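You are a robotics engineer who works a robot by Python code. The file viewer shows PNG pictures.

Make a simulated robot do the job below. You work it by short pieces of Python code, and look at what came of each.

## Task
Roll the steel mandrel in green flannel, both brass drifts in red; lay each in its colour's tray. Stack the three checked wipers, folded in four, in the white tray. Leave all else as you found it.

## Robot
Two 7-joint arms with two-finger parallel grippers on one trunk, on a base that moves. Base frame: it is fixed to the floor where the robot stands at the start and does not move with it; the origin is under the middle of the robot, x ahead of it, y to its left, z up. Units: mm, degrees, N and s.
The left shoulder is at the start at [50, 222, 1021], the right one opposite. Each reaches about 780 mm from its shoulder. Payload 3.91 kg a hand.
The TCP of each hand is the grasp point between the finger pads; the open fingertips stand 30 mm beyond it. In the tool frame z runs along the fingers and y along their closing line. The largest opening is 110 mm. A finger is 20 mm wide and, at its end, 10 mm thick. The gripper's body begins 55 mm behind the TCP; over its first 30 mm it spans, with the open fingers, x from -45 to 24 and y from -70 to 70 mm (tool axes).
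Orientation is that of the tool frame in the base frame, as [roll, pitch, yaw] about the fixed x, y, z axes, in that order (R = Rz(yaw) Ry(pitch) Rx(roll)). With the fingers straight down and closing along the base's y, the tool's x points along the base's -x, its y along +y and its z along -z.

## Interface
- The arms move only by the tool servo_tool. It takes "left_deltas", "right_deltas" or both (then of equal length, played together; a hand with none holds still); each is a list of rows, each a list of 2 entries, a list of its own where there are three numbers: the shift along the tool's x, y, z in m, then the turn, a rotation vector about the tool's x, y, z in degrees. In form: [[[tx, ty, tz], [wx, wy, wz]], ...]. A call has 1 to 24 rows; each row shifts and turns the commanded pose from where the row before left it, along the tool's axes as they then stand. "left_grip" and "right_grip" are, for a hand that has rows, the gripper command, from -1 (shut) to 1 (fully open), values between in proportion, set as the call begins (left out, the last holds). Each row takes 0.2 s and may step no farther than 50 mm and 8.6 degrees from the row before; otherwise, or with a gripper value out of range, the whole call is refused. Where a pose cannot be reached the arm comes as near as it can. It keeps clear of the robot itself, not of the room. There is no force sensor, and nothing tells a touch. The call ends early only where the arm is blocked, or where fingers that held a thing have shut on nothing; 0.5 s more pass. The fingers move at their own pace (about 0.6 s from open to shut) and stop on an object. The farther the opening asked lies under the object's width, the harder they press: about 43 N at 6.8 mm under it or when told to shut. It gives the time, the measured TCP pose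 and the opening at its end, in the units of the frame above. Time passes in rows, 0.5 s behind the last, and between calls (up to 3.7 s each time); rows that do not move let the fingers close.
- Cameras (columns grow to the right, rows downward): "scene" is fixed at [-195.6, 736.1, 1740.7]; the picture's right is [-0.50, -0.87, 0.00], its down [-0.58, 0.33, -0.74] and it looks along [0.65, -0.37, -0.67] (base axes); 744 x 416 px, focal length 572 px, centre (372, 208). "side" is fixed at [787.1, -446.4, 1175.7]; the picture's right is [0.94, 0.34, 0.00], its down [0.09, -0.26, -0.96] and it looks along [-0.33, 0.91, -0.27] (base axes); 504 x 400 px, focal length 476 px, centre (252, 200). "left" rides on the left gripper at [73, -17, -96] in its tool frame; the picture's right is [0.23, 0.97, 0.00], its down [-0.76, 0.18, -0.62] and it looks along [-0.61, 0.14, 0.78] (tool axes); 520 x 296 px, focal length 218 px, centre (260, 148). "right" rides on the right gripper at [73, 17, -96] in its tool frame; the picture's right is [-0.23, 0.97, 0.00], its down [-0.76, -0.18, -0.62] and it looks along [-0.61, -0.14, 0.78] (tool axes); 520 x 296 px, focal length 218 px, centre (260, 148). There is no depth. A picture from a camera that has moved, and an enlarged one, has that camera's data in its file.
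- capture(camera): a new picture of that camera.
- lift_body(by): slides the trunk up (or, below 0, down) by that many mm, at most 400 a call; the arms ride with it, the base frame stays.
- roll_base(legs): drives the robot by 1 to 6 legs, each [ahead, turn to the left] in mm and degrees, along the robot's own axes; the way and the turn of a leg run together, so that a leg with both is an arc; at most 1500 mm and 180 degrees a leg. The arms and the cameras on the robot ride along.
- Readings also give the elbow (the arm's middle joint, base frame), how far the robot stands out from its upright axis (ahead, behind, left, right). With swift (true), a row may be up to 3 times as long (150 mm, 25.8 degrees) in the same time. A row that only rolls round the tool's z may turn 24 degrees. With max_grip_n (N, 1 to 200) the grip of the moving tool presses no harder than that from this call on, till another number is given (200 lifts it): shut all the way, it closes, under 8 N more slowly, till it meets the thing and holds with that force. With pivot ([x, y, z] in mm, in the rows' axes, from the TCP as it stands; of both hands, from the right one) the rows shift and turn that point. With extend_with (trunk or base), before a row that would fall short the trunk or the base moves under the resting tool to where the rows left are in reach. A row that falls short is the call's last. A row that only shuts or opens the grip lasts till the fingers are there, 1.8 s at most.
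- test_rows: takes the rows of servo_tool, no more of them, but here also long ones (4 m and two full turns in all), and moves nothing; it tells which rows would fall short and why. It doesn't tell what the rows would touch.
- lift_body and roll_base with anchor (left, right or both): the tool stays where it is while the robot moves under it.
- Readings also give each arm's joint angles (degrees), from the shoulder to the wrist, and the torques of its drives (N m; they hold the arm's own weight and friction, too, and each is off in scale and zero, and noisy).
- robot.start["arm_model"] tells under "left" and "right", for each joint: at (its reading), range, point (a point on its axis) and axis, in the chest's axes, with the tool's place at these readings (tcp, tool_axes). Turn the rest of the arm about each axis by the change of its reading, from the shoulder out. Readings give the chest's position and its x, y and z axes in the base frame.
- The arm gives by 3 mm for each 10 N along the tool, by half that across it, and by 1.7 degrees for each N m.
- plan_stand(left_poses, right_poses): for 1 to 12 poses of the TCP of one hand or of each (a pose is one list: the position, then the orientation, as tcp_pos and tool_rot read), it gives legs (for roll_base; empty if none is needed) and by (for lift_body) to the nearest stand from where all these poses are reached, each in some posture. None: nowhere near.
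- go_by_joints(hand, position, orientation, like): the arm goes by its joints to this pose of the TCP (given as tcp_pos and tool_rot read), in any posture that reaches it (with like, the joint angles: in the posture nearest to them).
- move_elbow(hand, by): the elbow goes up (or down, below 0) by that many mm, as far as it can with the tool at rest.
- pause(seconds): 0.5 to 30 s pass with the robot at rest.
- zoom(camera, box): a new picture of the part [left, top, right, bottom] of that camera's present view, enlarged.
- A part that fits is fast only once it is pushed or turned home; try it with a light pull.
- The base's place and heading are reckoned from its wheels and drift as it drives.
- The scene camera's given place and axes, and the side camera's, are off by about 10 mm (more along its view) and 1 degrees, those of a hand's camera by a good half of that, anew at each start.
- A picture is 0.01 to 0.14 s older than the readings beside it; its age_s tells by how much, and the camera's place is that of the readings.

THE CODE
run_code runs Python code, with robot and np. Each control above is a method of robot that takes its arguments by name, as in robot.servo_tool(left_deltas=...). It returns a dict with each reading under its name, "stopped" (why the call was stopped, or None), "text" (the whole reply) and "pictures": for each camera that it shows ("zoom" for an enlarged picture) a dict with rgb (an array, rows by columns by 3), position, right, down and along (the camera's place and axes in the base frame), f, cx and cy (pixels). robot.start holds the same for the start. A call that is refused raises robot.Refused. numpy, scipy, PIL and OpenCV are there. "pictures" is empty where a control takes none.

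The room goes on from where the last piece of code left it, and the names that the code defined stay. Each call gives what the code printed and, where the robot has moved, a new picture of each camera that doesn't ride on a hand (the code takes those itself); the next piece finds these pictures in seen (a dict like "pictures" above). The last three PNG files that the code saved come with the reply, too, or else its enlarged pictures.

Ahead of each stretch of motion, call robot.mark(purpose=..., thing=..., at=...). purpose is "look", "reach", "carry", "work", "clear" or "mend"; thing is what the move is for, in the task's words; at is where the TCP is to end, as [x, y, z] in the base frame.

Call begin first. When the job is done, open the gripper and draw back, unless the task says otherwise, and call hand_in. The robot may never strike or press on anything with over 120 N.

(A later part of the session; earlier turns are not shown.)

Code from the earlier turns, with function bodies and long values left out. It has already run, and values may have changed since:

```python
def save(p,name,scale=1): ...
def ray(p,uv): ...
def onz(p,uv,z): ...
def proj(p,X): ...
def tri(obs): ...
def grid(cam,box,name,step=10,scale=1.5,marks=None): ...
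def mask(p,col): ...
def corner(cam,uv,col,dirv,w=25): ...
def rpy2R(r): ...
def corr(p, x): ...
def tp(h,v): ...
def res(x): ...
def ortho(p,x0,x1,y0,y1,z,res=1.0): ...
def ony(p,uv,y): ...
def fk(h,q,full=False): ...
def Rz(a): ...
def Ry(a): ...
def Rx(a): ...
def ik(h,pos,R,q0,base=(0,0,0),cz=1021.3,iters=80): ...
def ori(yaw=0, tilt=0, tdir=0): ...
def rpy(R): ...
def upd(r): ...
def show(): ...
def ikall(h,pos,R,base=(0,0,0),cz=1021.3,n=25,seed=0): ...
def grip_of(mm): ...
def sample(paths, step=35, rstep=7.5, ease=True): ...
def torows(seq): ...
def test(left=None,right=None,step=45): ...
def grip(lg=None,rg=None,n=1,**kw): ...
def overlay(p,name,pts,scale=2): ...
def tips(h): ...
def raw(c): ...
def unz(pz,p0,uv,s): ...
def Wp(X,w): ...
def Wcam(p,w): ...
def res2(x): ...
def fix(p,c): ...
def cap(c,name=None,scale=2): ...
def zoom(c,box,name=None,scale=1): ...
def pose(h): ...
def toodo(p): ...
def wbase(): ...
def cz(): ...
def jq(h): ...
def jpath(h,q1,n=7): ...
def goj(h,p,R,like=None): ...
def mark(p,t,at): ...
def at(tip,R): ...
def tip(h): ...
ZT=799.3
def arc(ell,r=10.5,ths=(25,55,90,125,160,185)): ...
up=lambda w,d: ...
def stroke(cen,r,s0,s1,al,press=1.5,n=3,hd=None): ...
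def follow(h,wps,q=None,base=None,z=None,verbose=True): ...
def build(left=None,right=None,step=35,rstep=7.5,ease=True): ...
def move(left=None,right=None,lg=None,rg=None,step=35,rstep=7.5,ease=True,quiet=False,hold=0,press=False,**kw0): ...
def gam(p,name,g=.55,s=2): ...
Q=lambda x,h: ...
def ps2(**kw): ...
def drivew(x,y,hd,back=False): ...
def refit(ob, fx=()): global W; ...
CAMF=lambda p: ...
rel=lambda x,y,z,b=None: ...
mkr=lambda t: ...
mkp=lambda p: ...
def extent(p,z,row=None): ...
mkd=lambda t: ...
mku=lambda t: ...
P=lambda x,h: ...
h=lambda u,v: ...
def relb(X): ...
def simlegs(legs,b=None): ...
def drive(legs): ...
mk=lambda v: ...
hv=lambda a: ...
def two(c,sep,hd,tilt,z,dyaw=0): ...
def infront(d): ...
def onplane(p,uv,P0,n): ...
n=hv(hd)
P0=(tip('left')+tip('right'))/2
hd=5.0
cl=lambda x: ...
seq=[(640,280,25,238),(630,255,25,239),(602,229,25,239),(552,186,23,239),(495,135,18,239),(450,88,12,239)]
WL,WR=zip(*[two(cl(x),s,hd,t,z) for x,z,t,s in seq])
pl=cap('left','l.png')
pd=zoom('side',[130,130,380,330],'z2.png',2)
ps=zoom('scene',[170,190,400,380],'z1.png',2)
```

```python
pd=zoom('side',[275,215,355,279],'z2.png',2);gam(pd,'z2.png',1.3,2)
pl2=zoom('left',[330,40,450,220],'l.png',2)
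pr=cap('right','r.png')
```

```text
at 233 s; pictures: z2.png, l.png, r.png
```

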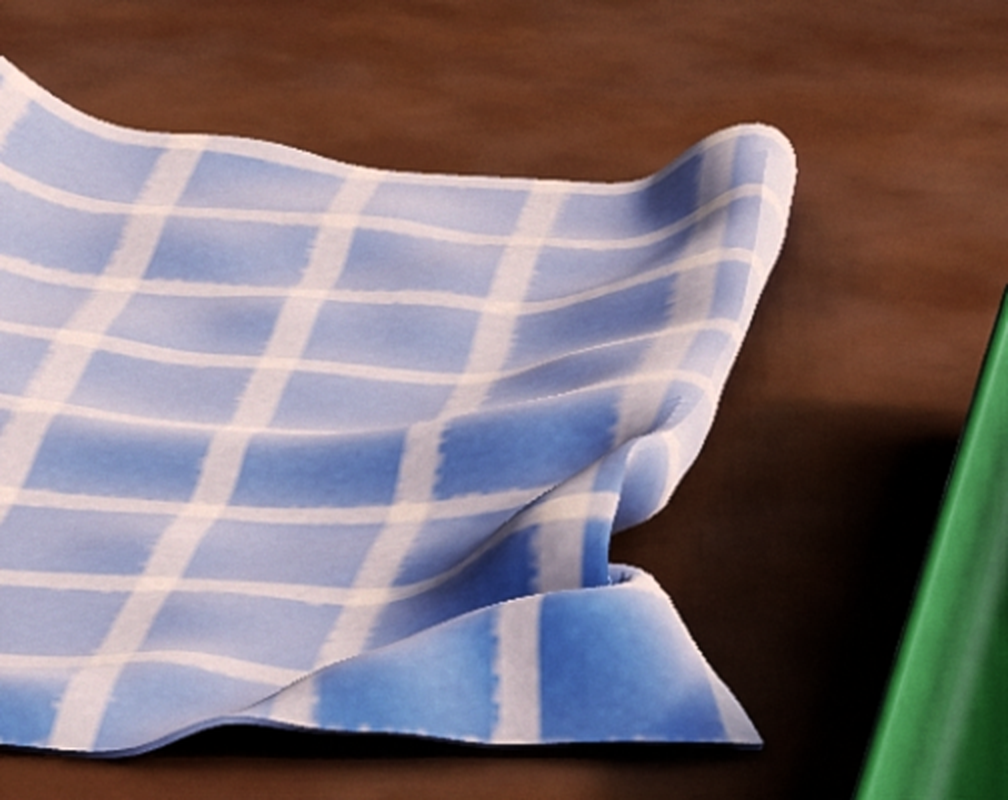

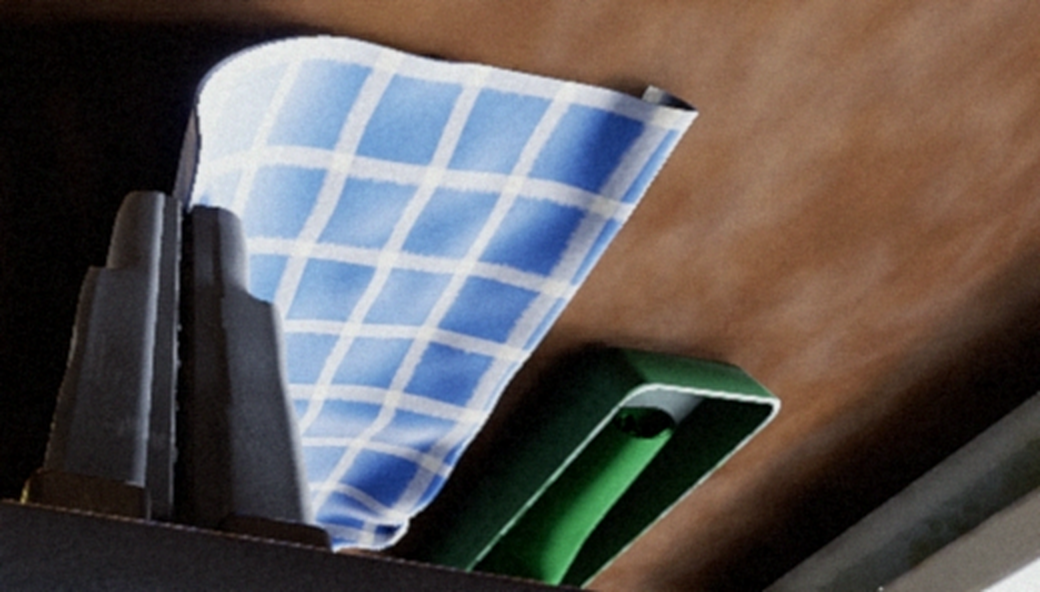

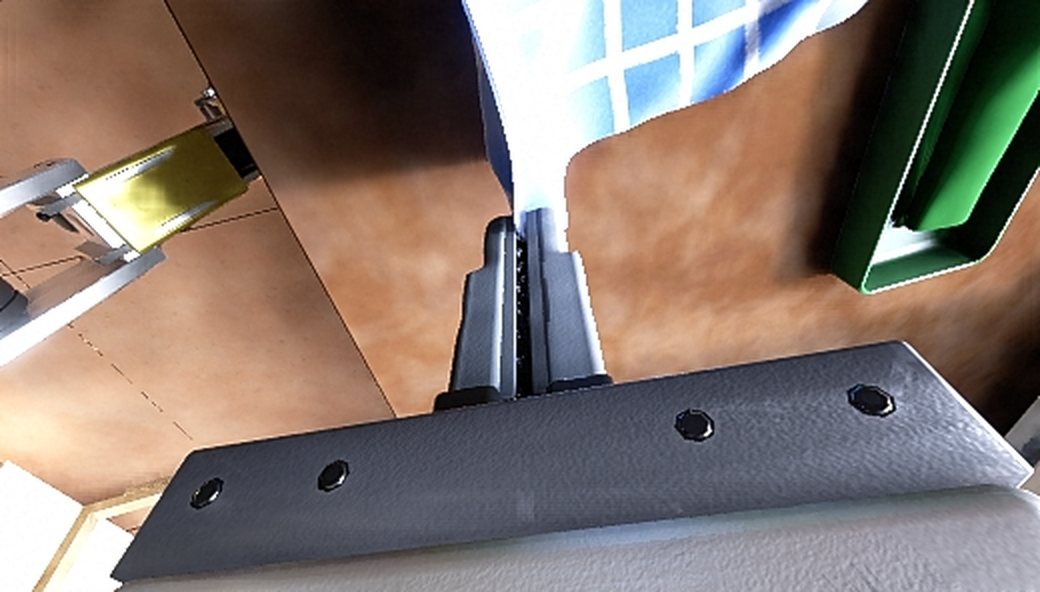

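```python
seq=[(415,80,4,239),(380,76,-4,239)]
WL,WR=zip(*[two(cl(x),s,hd,t,z) for x,z,t,s in seq])
test(left=list(WL),right=list(WR))
follow('left',WL);follow('right',WR)
move(left=list(WL),right=list(WR),step=18)
pl=cap('left','l.png');pd=zoom('side',[130,130,380,330],'z2.png',2);gam(pd,'z2.png',1.3,2);ps=zoom('scene',[170,190,400,380],'z1.png',2)
```

```text
every row is in reach
   [403. 559. 909.] [111.  44. -92. 135. 105. -88.  -2.] 0.0 [ 336.  842. 1102.]
   [372. 557. 905.] [110.  45. -92. 137. 113. -88.  -1.] 0.1 [ 338.  843. 1098.]
   [423. 321. 909.] [ 124.   39. -104.  136.  -70.   78.    4.] 0.1 [ 431.   37. 1153.]
   [392. 319. 905.] [ 122.   39. -103.  137.  -63.   77.    4.] 0.1 [ 434.   38. 1148.]
left tip [369.91 557.   875.38] err [0.38 0.4  0.07] rot err 0.1 open 0.9 q [110.  45. -93. 136. 113. -88.  -1.] el [330.0, 832.0, 1100.0]
right tip [390.54 318.58 875.88] err [0.18 0.07 0.57] rot err 0.1 open 1.8 q [ 122.   39. -103.  137.  -63.   78.    4.] el [432.0, 28.0, 1149.0]
at 235 s; pictures: scene, side, l.png, z2.png, z1.png
```

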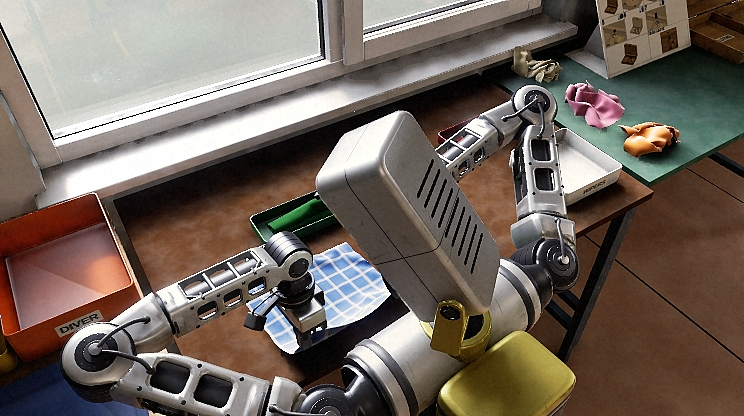

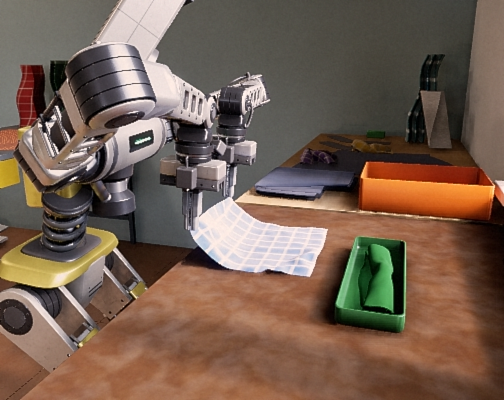

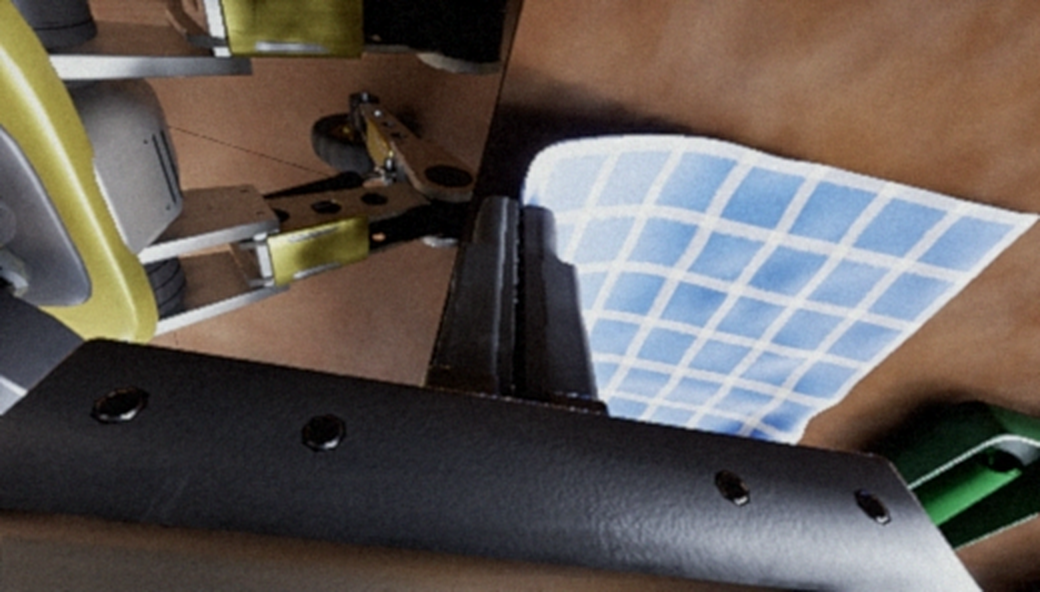

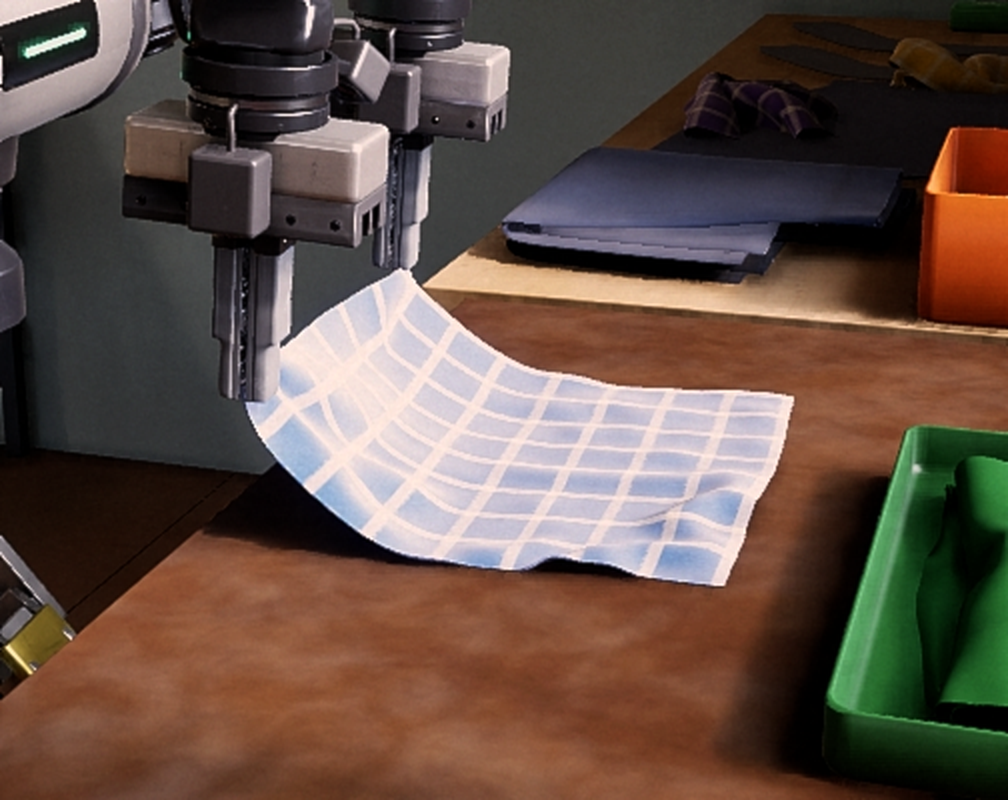

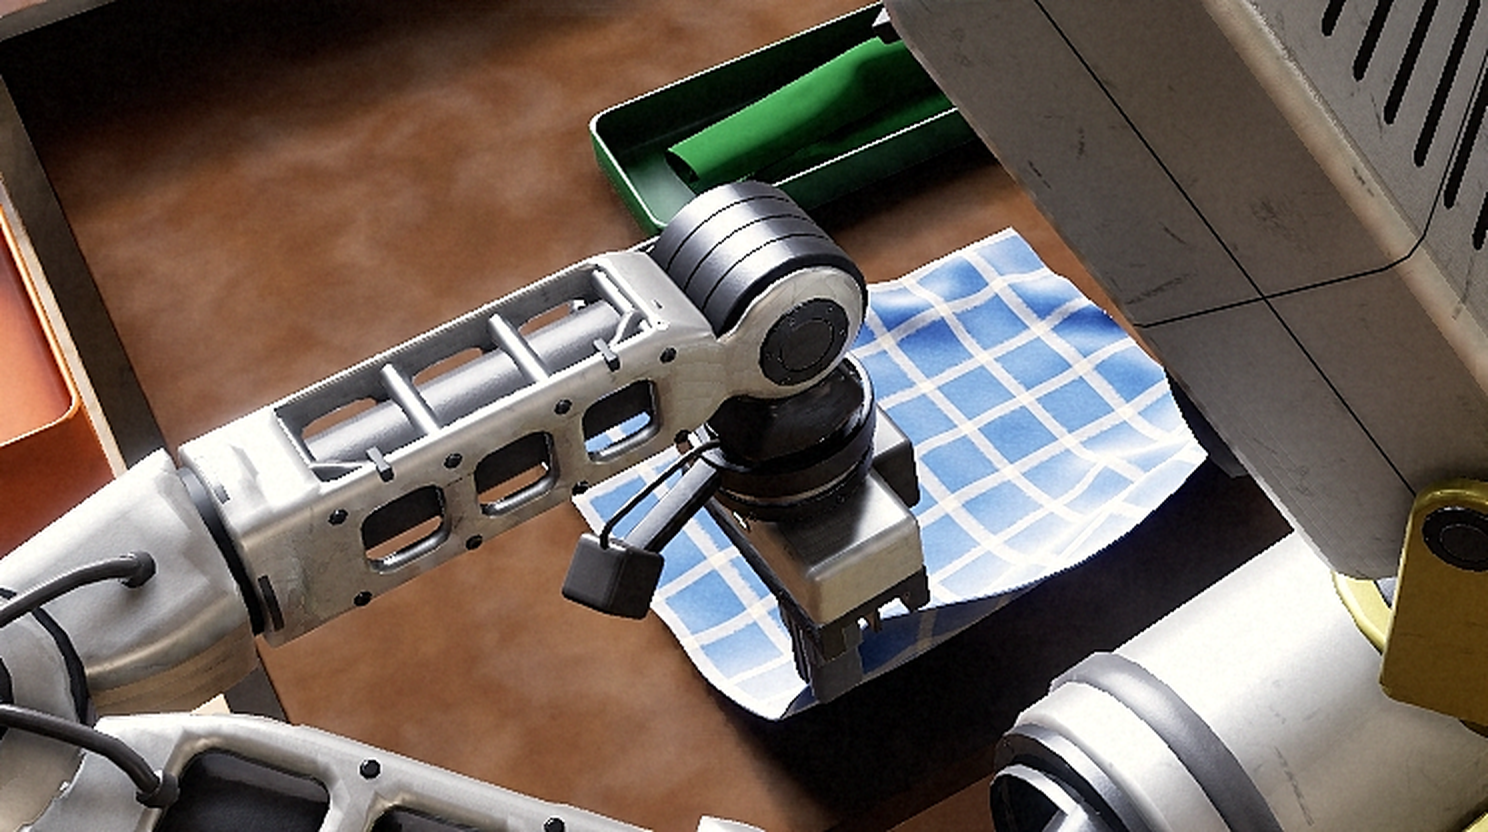

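```python
print('C',tri([(pl,h(1037,214)),(pd,h(794,398))]),onz(pl,h(1037,214),801),onz(pd,h(794,398),801))
print('D',tri([(ps,h(1013,228)),(pd,h(724,586))]),onz(ps,h(1013,228),801),onz(pd,h(724,586),801))
ortho(ps,380,680,280,640,801,0.4).save('o1.png')
ortho(zoom('left',[250,40,520,230]),380,680,280,640,801,0.4).save('o2.png')
```

```text
C (array([598.98, 607.65, 798.91]), [0.7, 0.7]) [595.48 607.65 801.  ] [600.22 603.32 801.  ]
D (array([619.54, 337.23, 800.87]), [0.6, 0.6]) [618.74 337.17 801.  ] [619.91 337.79 801.  ]
at 235 s; pictures: o1.png, o2.png
```

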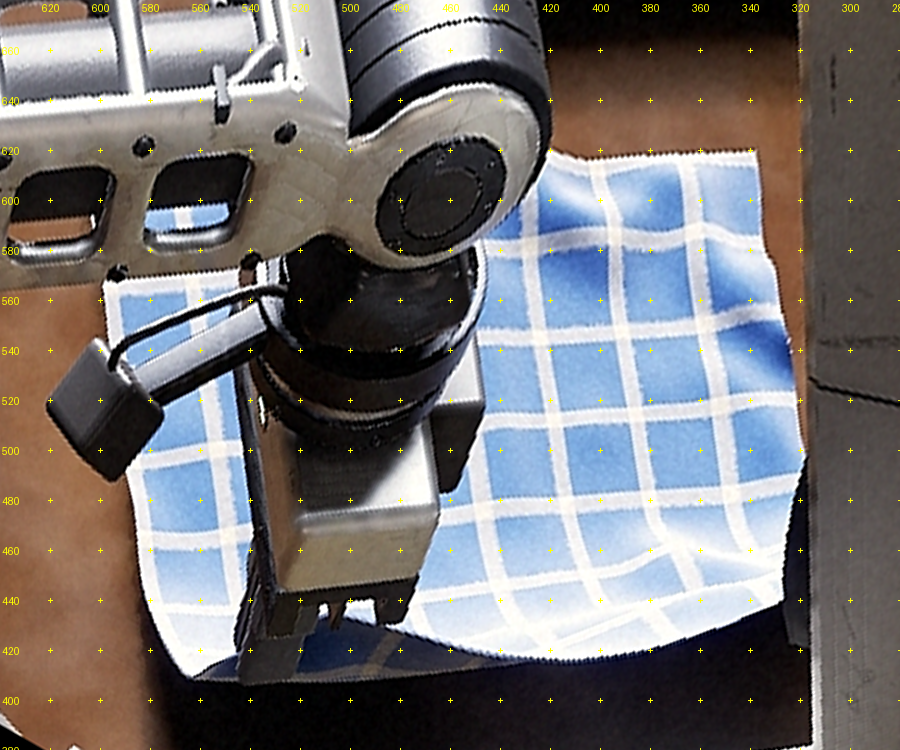

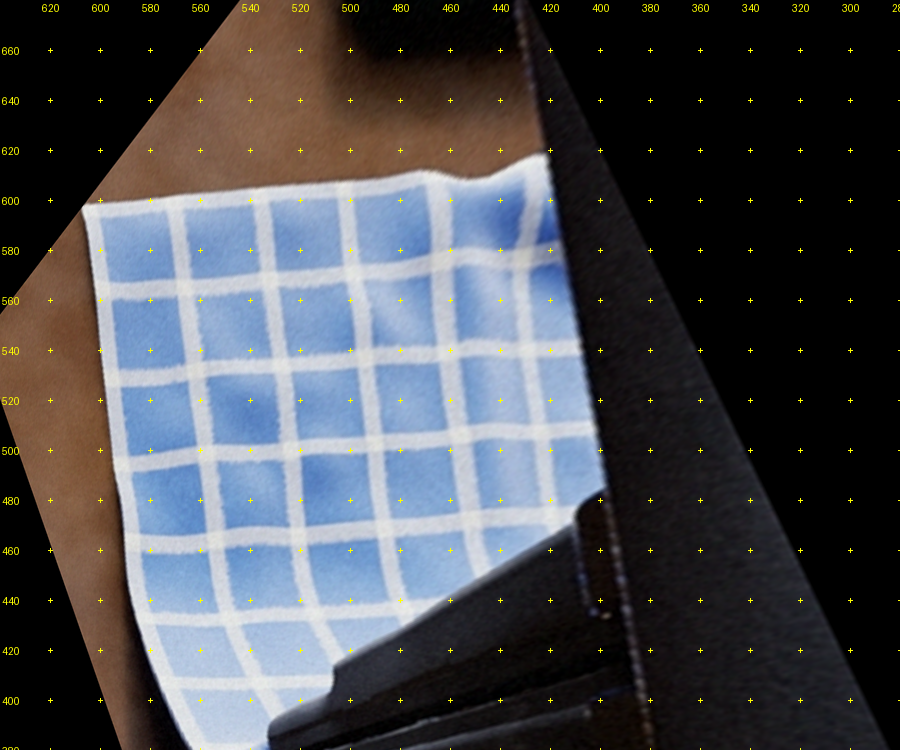

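```python
Cc=np.array([597,606,ZT]);Dc=np.array([619.5,337.3,ZT]);u=hv(5);v=hv(95)
eL=Cc-11.5*v-6*u;eR=Dc+11.5*v-11*u
def foldpath(eL,eR,prof,hd):
    sL=tip('left');sR=tip('right');u=hv(hd);WL=[];WR=[]
    for f,z,t in prof:
        for s,e,Wl in((sL,eL,WL),(sR,eR,WR)):
            p=s*(1-f)+e*f;p[2]=ZT+z;Wl.append(at(p,ori(hd-90,t,hd)))
    return WL,WR
prof=[(.2,102,-4),(.45,110,-8),(.68,92,-13),(.86,56,-18),(.965,26,-21),(1,11,-22)]
WL,WR=foldpath(eL,eR,prof,5)
test(left=WL,right=WR)
mark('work','blue checked wiper',WL[-1][0])
move(left=WL,right=WR,step=20)
pl=cap('left','l.png');pd=zoom('side',[200,180,380,324],'z2.png',2);gam(pd,'z2.png',1.3,2);ps=zoom('scene',[210,210,400,350],'z1.png',2)
```

```text
every row is in reach
left tip [591.91 593.   810.23] err [-0.26 -1.14 -0.02] rot err 0.6 open 0.7 q [  94.   20.  -99.   62.  111. -102.  -51.] el [417.0, 732.0, 1038.0]
right tip [606.95 348.38 810.55] err [-0.68  0.5   0.28] rot err 0.3 open 1.8 q [  99.   19. -108.   66.  -60.   95.  -44.] el [496.0, 132.0, 1059.0]
at 238 s; pictures: scene, side, l.png, z2.png, z1.png
```

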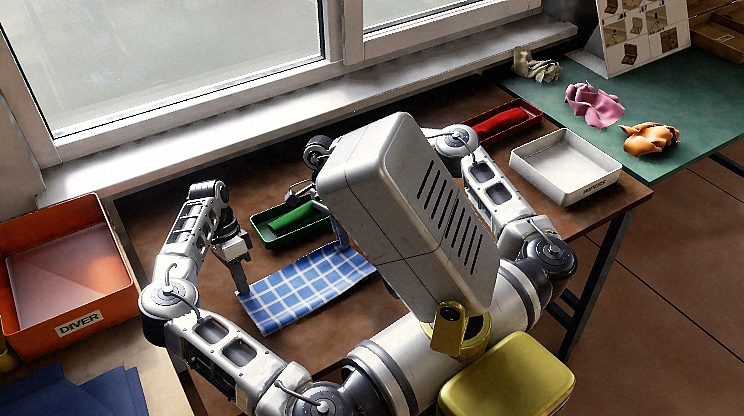

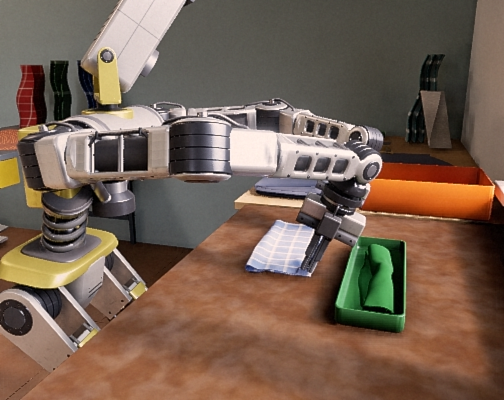

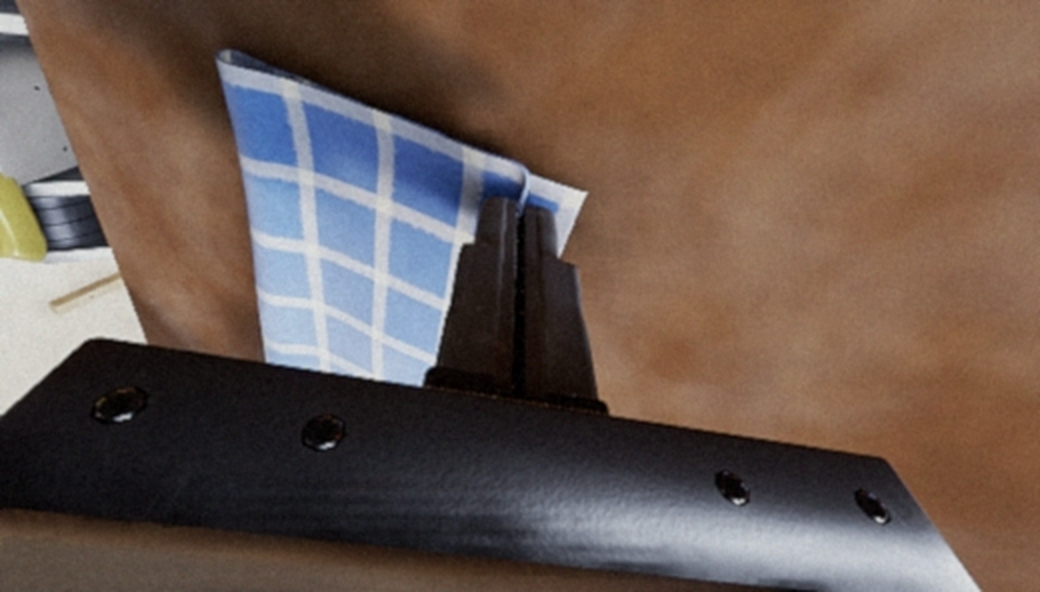

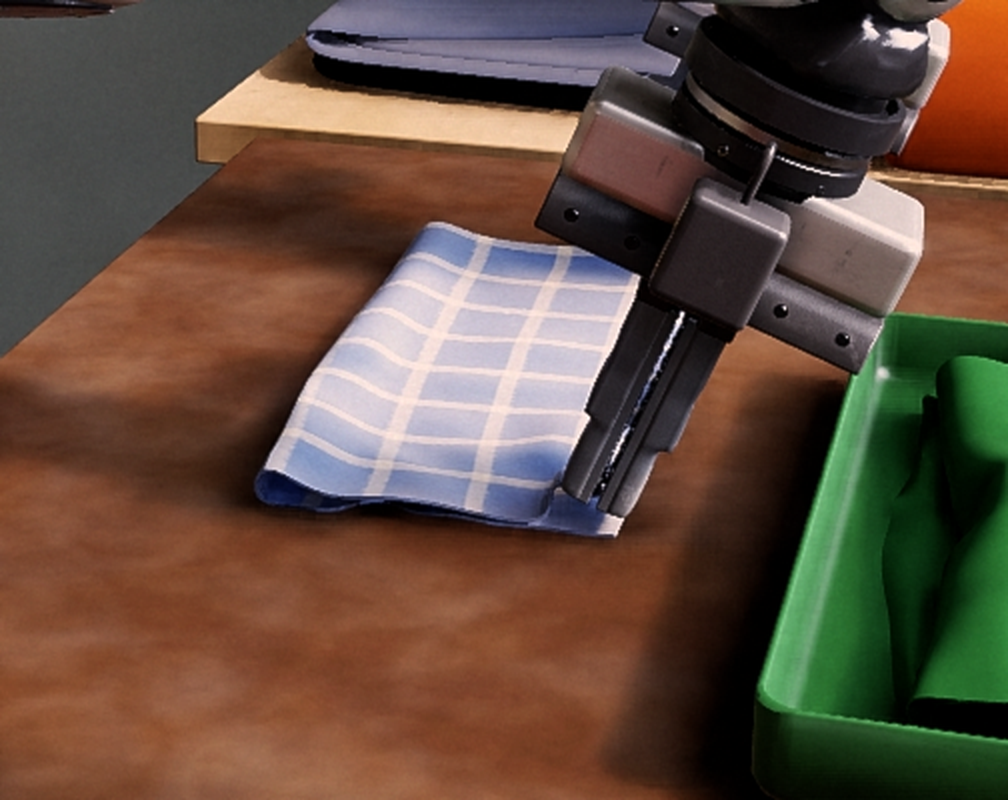

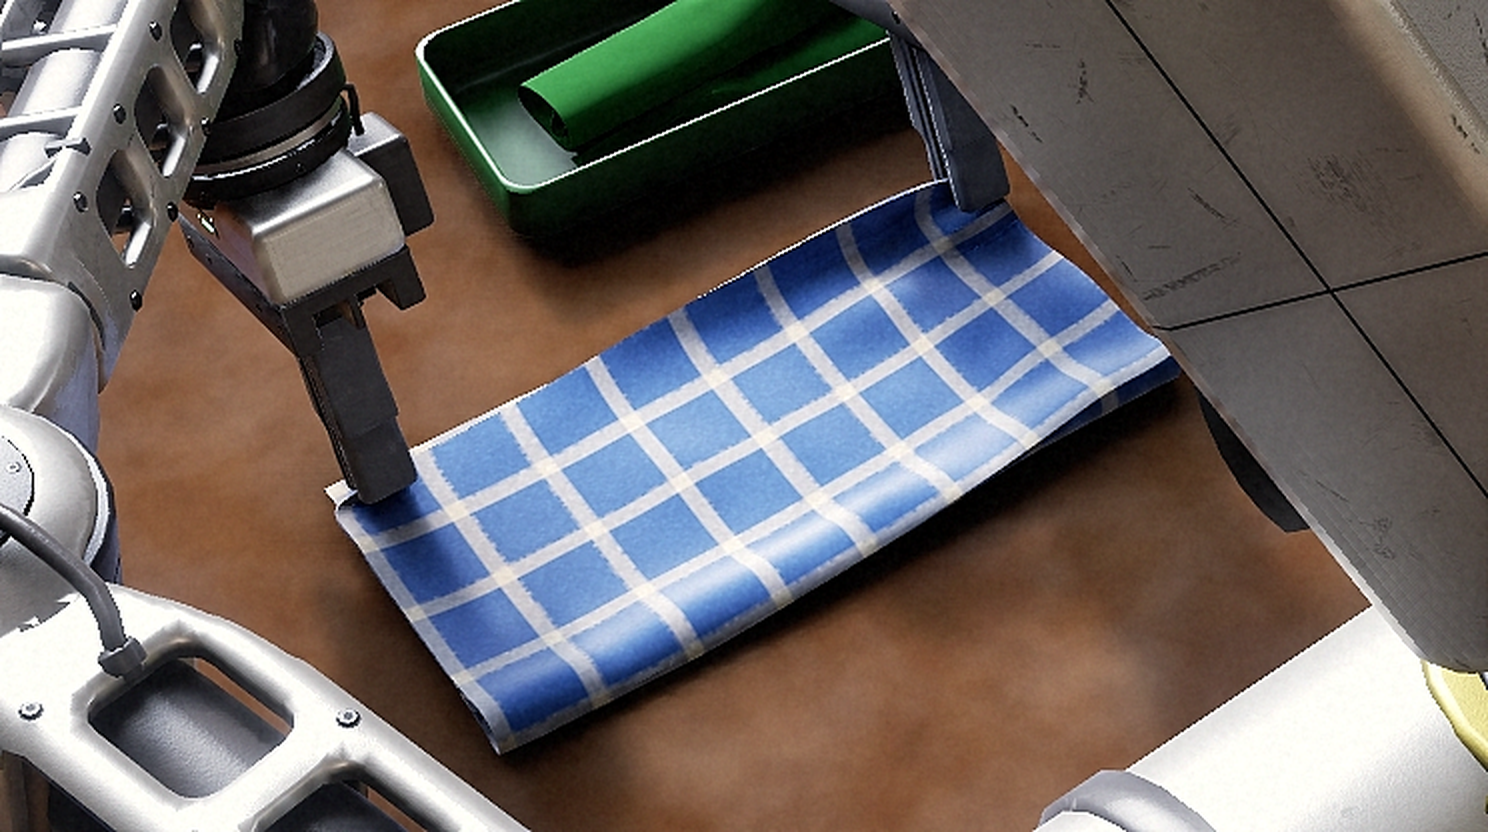

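```python
for nm,p,uv,z in [('C',pl,(587,191),801),('Cs',ps,(326,489),801),('D',pd,(616,536),801),('L241',ps,(372,548),804),('L207',ps,(413,611),803.5),('L173',ps,(460,676),804),('R207',ps,(1055,258),804),('R173',ps,(1112,310),803.5),('R207d',pd,(476,511),803.5),('M241',ps,(714,375),804),('M207',ps,(768,437),803.5)]:
    X=onz(p,h(*uv),z);print(nm,X,'u,v from C',((X-Cc)@u).round(1),((X-Cc)@v).round(1))
```

```text
C [607.24 612.03 801.  ] u,v from C 10.7 5.1
Cs [607.23 607.89 801.  ] u,v from C 10.4 1.0
D [620.18 338.05 801.  ] u,v from C -0.3 -268.9
L241 [572.04 603.46 804.  ] u,v from C -25.1 -0.4
L207 [540.08 600.78 803.5 ] u,v from C -57.2 -0.2
L173 [506.66 596.89 804.  ] u,v from C -90.8 -1.2
R207 [573.23 333.79 804.  ] u,v from C -47.4 -269.1
R173 [540.34 327.89 803.5 ] u,v from C -80.7 -272.1
R207d [572.89 336.37 803.5 ] u,v from C -47.5 -266.5
M241 [584.56 468.42 804.  ] u,v from C -24.4 -136.0
M207 [548.95 463.71 803.5 ] u,v from C -60.3 -137.6
at 238 s; pictures: none, as the robot has not moved
```

```python
sL=tip('left');sR=tip('right')
def pp(s,du,z,t,hd=5): 
    p=s+du*hv(hd);p[2]=ZT+z;return at(p,ori(hd-90,t,hd))
WL=[pp(sL,-22,42,-20),pp(sL,-62,76,-16),pp(sL,-30,46,-19),pp(sL,-9,21,-21),pp(sL,0,10,-22)]
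WR=[pp(sR,-28,42,-20),pp(sR,-78,76,-16),pp(sR,-45,46,-19),pp(sR,-21,21,-21),pp(sR,-10,10,-22)]
move(left=WL,right=WR,step=20)
pl=cap('left','l.png');pd=zoom('side',[200,180,380,324],'z2.png',2);gam(pd,'z2.png',1.3,2);ps=zoom('scene',[210,210,400,350],'z1.png',2)
```

```text
left tip [592.34 593.3  808.58] err [ 0.67  0.38 -0.82] rot err 0.5 open 0.7 q [  93.   20.  -98.   60.  110. -103.  -51.] el [418.0, 731.0, 1034.0]
right tip [596.96 346.7  808.62] err [ 0.06 -0.76 -0.72] rot err 0.2 open 1.8 q [  99.   20. -108.   70.  -60.   94.  -42.] el [495.0, 125.0, 1061.0]
at 241 s; pictures: scene, side, l.png, z2.png, z1.png
```

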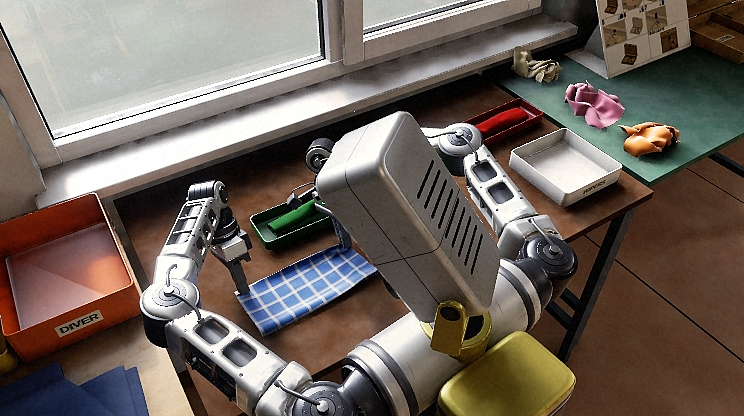

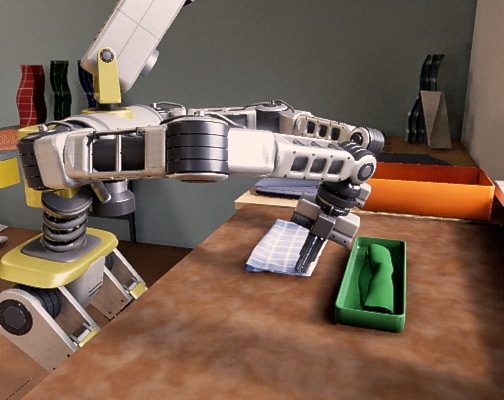

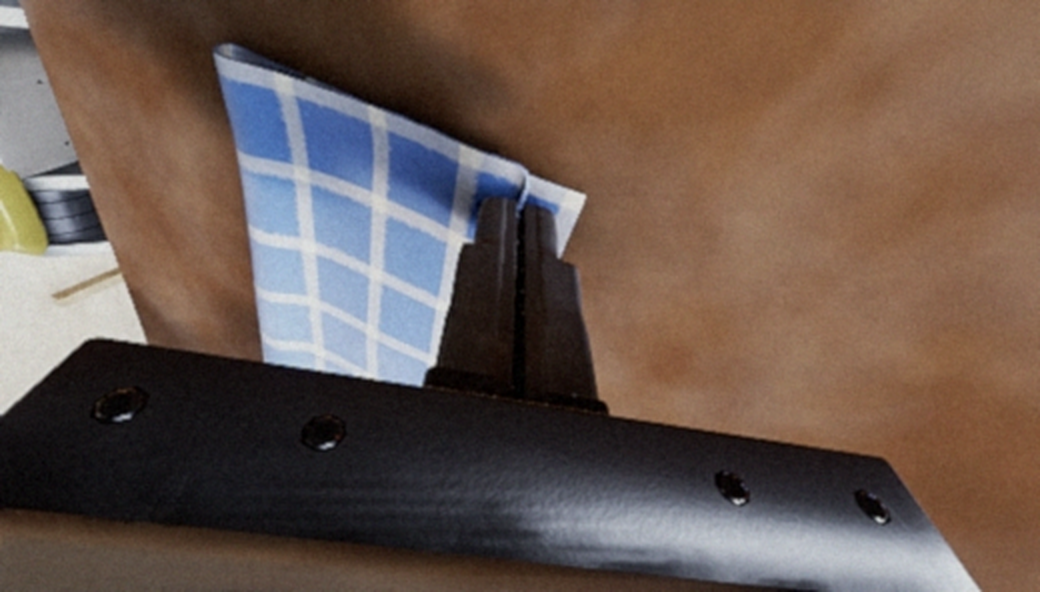

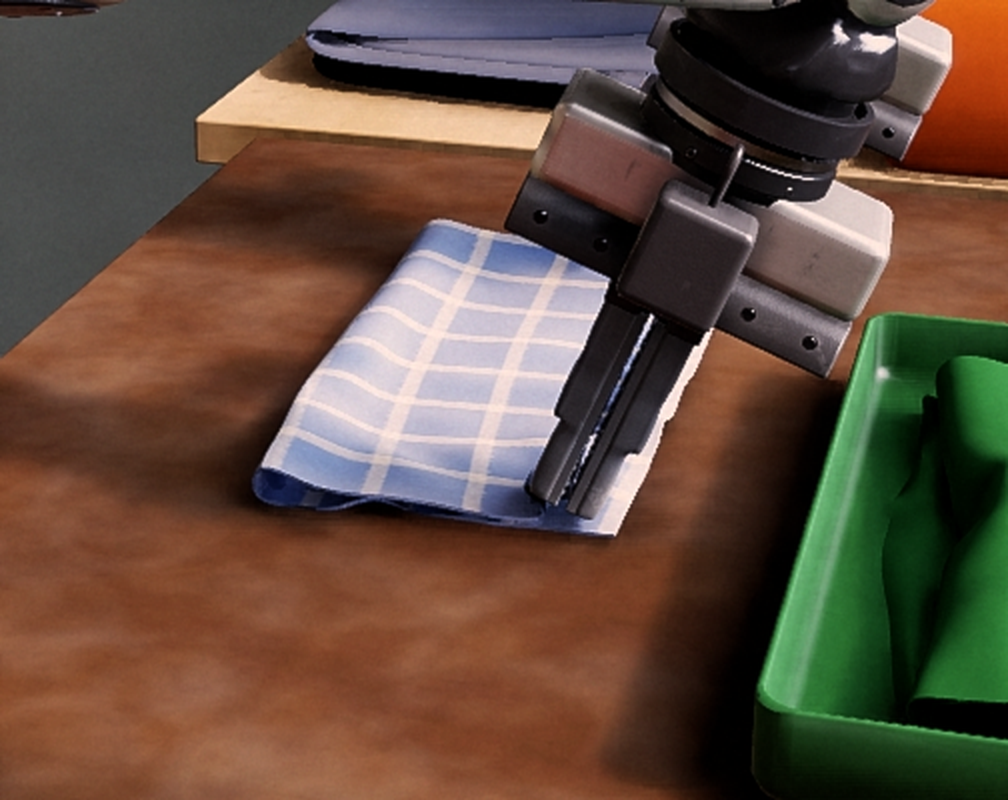

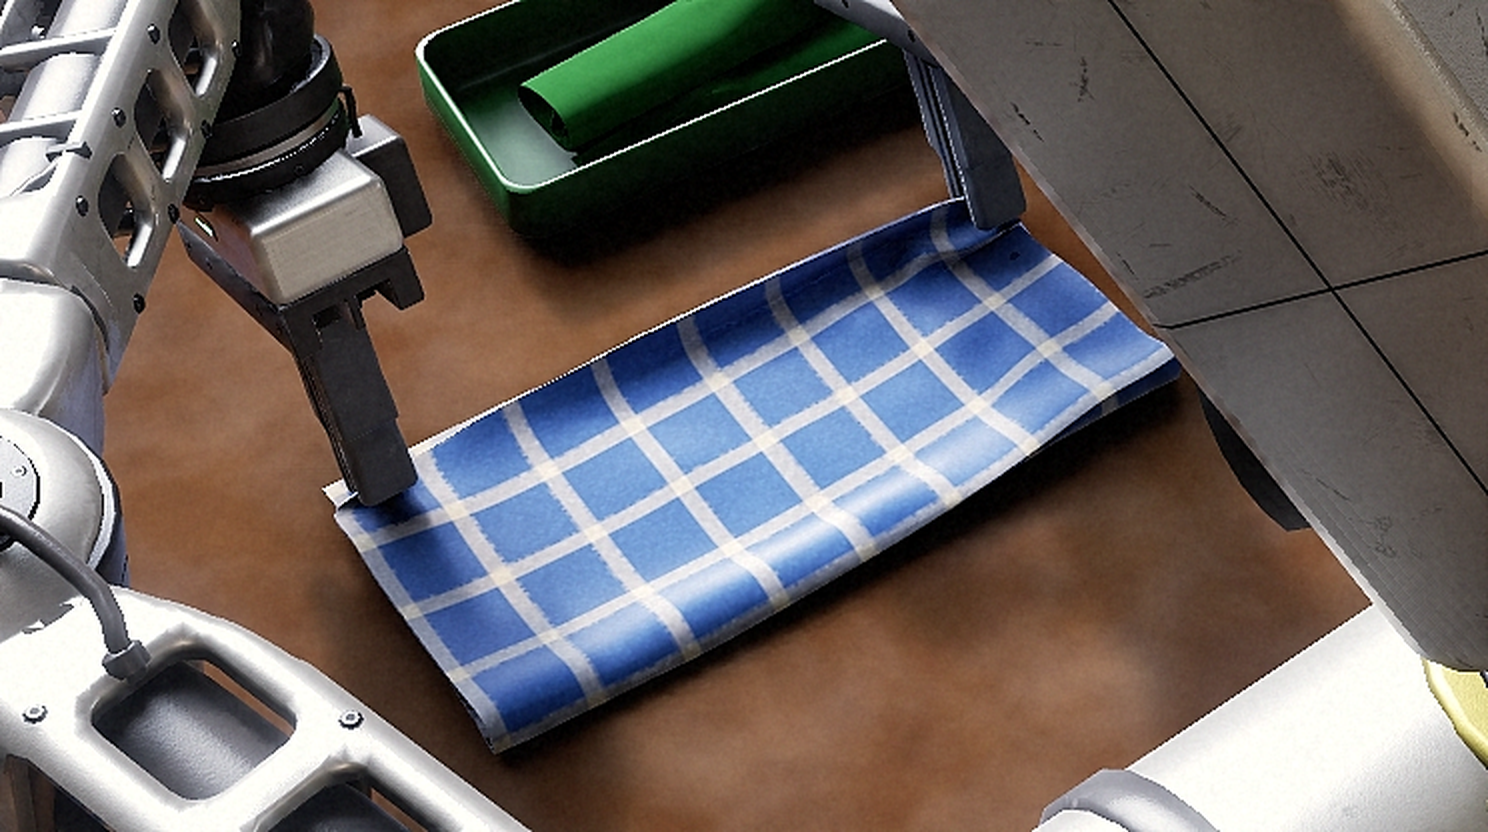

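```python
sL=tip('left');sR=tip('right')
mark('clear','blue checked wiper',sR+[40,0,60])
move(left=[pp(sL,3,10.5,-22)],right=[pp(sR,14,10.5,-22)],step=20,quiet=True)
grip(lg=15,rg=15,max_grip_n=200)
WL=[pp(sL,22,22,-22),pp(sL,34,55,-18),at([560,605,ZT+75],ori(-35,-5,5)),at([540,600,ZT+62],ori(5))]
WR=[pp(sR,33,22,-22),pp(sR,45,55,-18),at([610,270,ZT+95],ori(-130,-5,5)),at([560,200,ZT+110],ori(-175))]
test(left=WL,right=WR)
move(left=WL[:2],right=WR[:2],step=20,quiet=True)
mark('reach','blue checked wiper',WL[-1][0])
move(left=WL[2:],right=WR[2:],lg=32,rg=34,step=30,rstep=8.3)
pl=cap('left','l.png');pd=zoom('side',[200,180,380,324],'z2.png',2);gam(pd,'z2.png',1.3,2);ps=zoom('scene',[210,210,400,350],'z1.png',2)
```

```text
open 14.7 14.7 None
every row is in reach
left tip [539.71 599.52 861.2 ] err [-0.3  -0.37 -0.1 ] rot err 0.2 open 31.7 q [ 110.   39. -105.  104.  105.  -84.   59.] el [351.0, 812.0, 1103.0]
right tip [560.39 199.75 909.6 ] err [ 0.4 -0.3  0.3] rot err 0.1 open 33.7 q [ 132.   54. -121.  110.  -67.   86.   51.] el [381.0, -38.0, 1140.0]
at 247 s; pictures: scene, side, l.png, z2.png, z1.png
```

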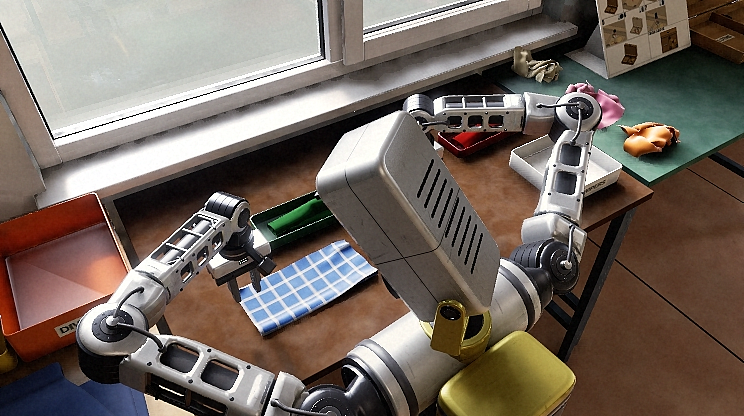

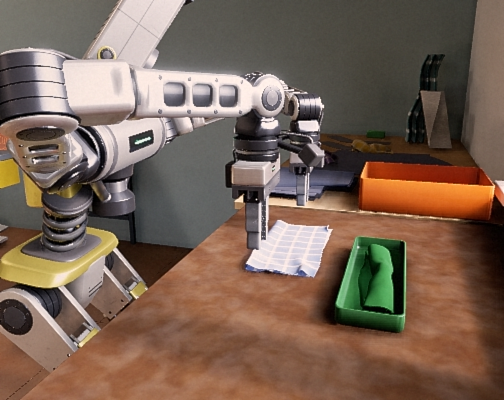

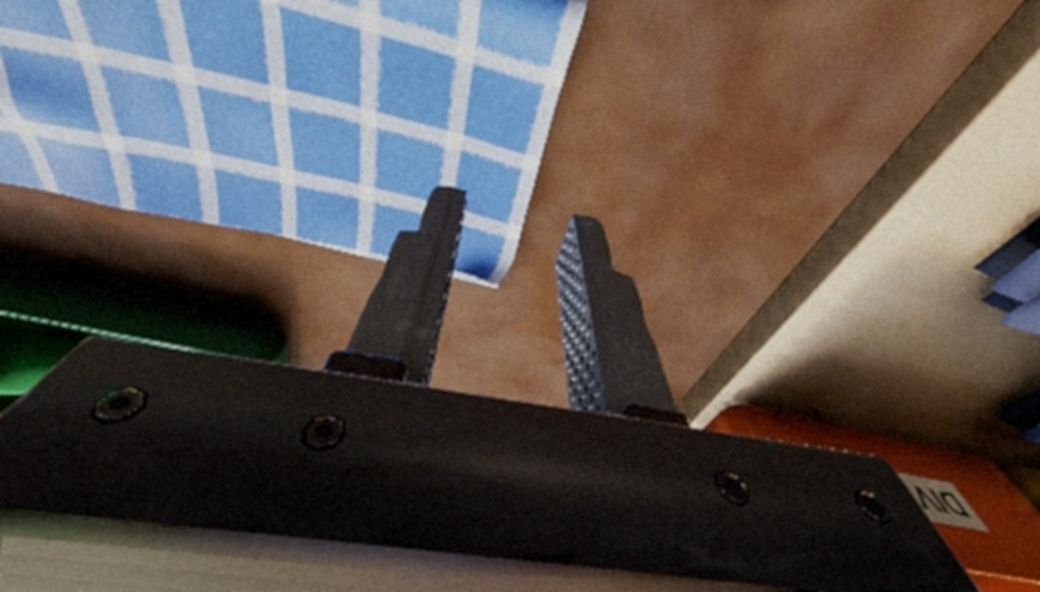

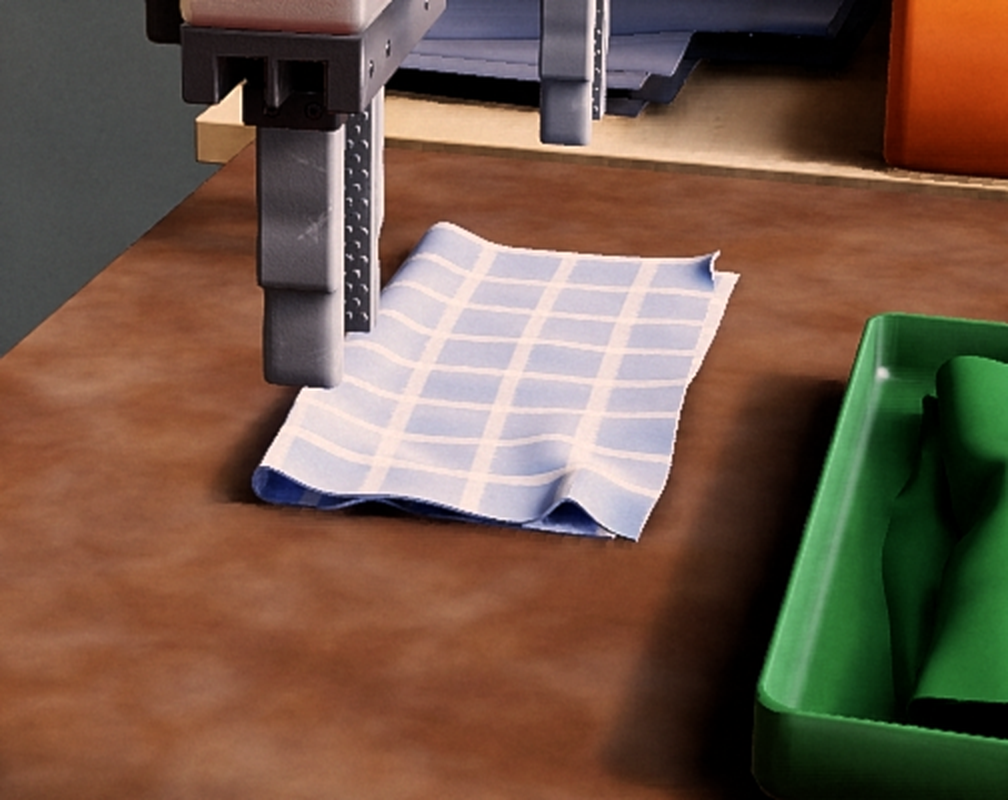

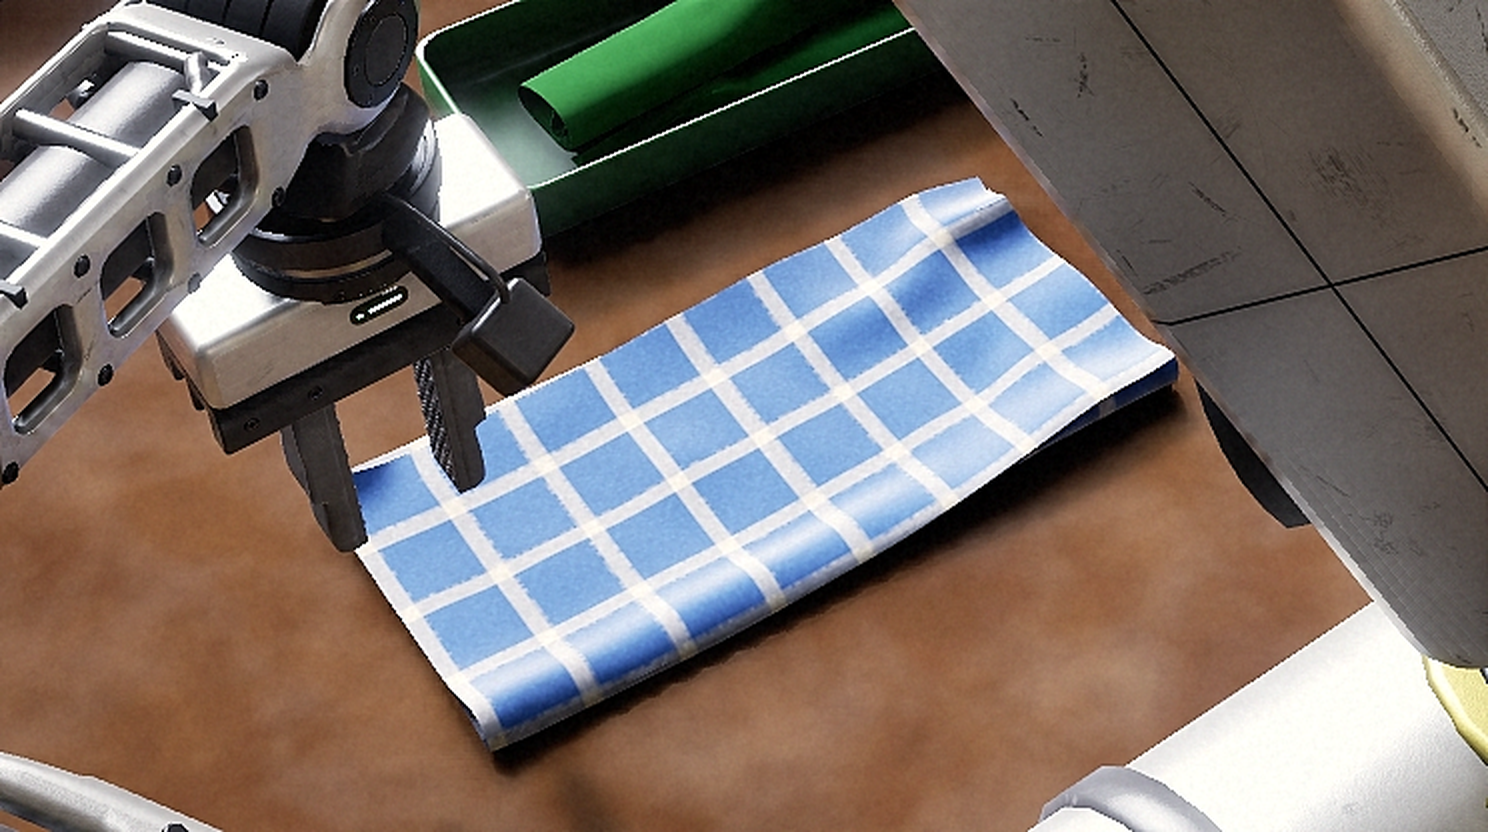

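```python
ortho(ps,450,660,300,640,802.5,0.35).save('o1.png')
ortho(zoom('left',[150,0,350,160]),470,640,540,640,802.5,0.2).save('o2.png')
```

```text
at 247 s; pictures: o1.png, o2.png
```

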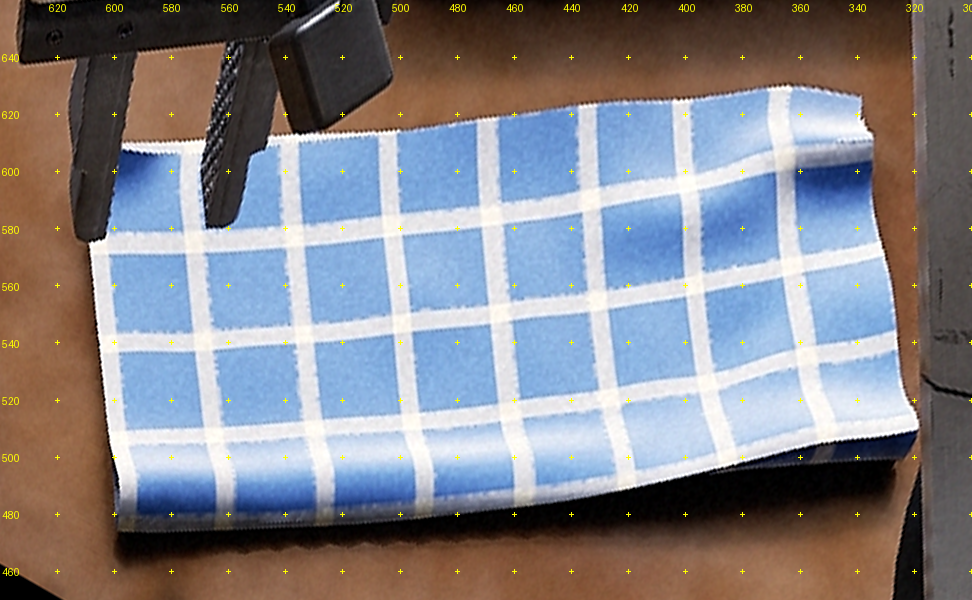

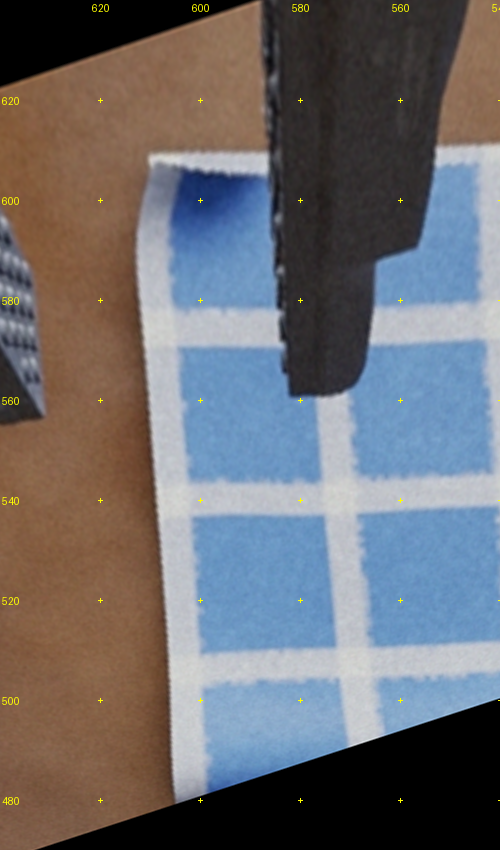

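```python
E=np.array([548,609.3,ZT]);nn=hv(-85.5);R2=ori(4.5,4,-85.5)
c2=E+11*nn
mark('reach','blue checked wiper',at(c2,R2)[0])
move(left=[at(c2+[0,0,9],R2),at(c2+[0,0,-0.3],R2)],lg=30,step=20,press=True)
move(left=[at(c2+7*nn+[0,0,-0.3],R2)],lg=16,press=True,ease=False)
pl=zoom('left',[190,50,330,160],'l.png',1.5);zoom('scene',[220,270,290,335],'z1.png',1.5)
```

```text
left tip [548.91 598.4  801.57] err [ 0.   -0.04  2.57] rot err 0.2 open 31.9 q [ 104.   40. -108.  103.  101.  -76.   57.] el [355.0, 817.0, 1073.0]
left tip [550.12 591.6  801.37] err [0.61 0.13 2.37] rot err 0.3 open 16.1 q [ 104.   39. -108.  102.  101.  -76.   58.] el [359.0, 812.9, 1073.0]
at 249 s; pictures: scene, side, l.png, z1.png
```

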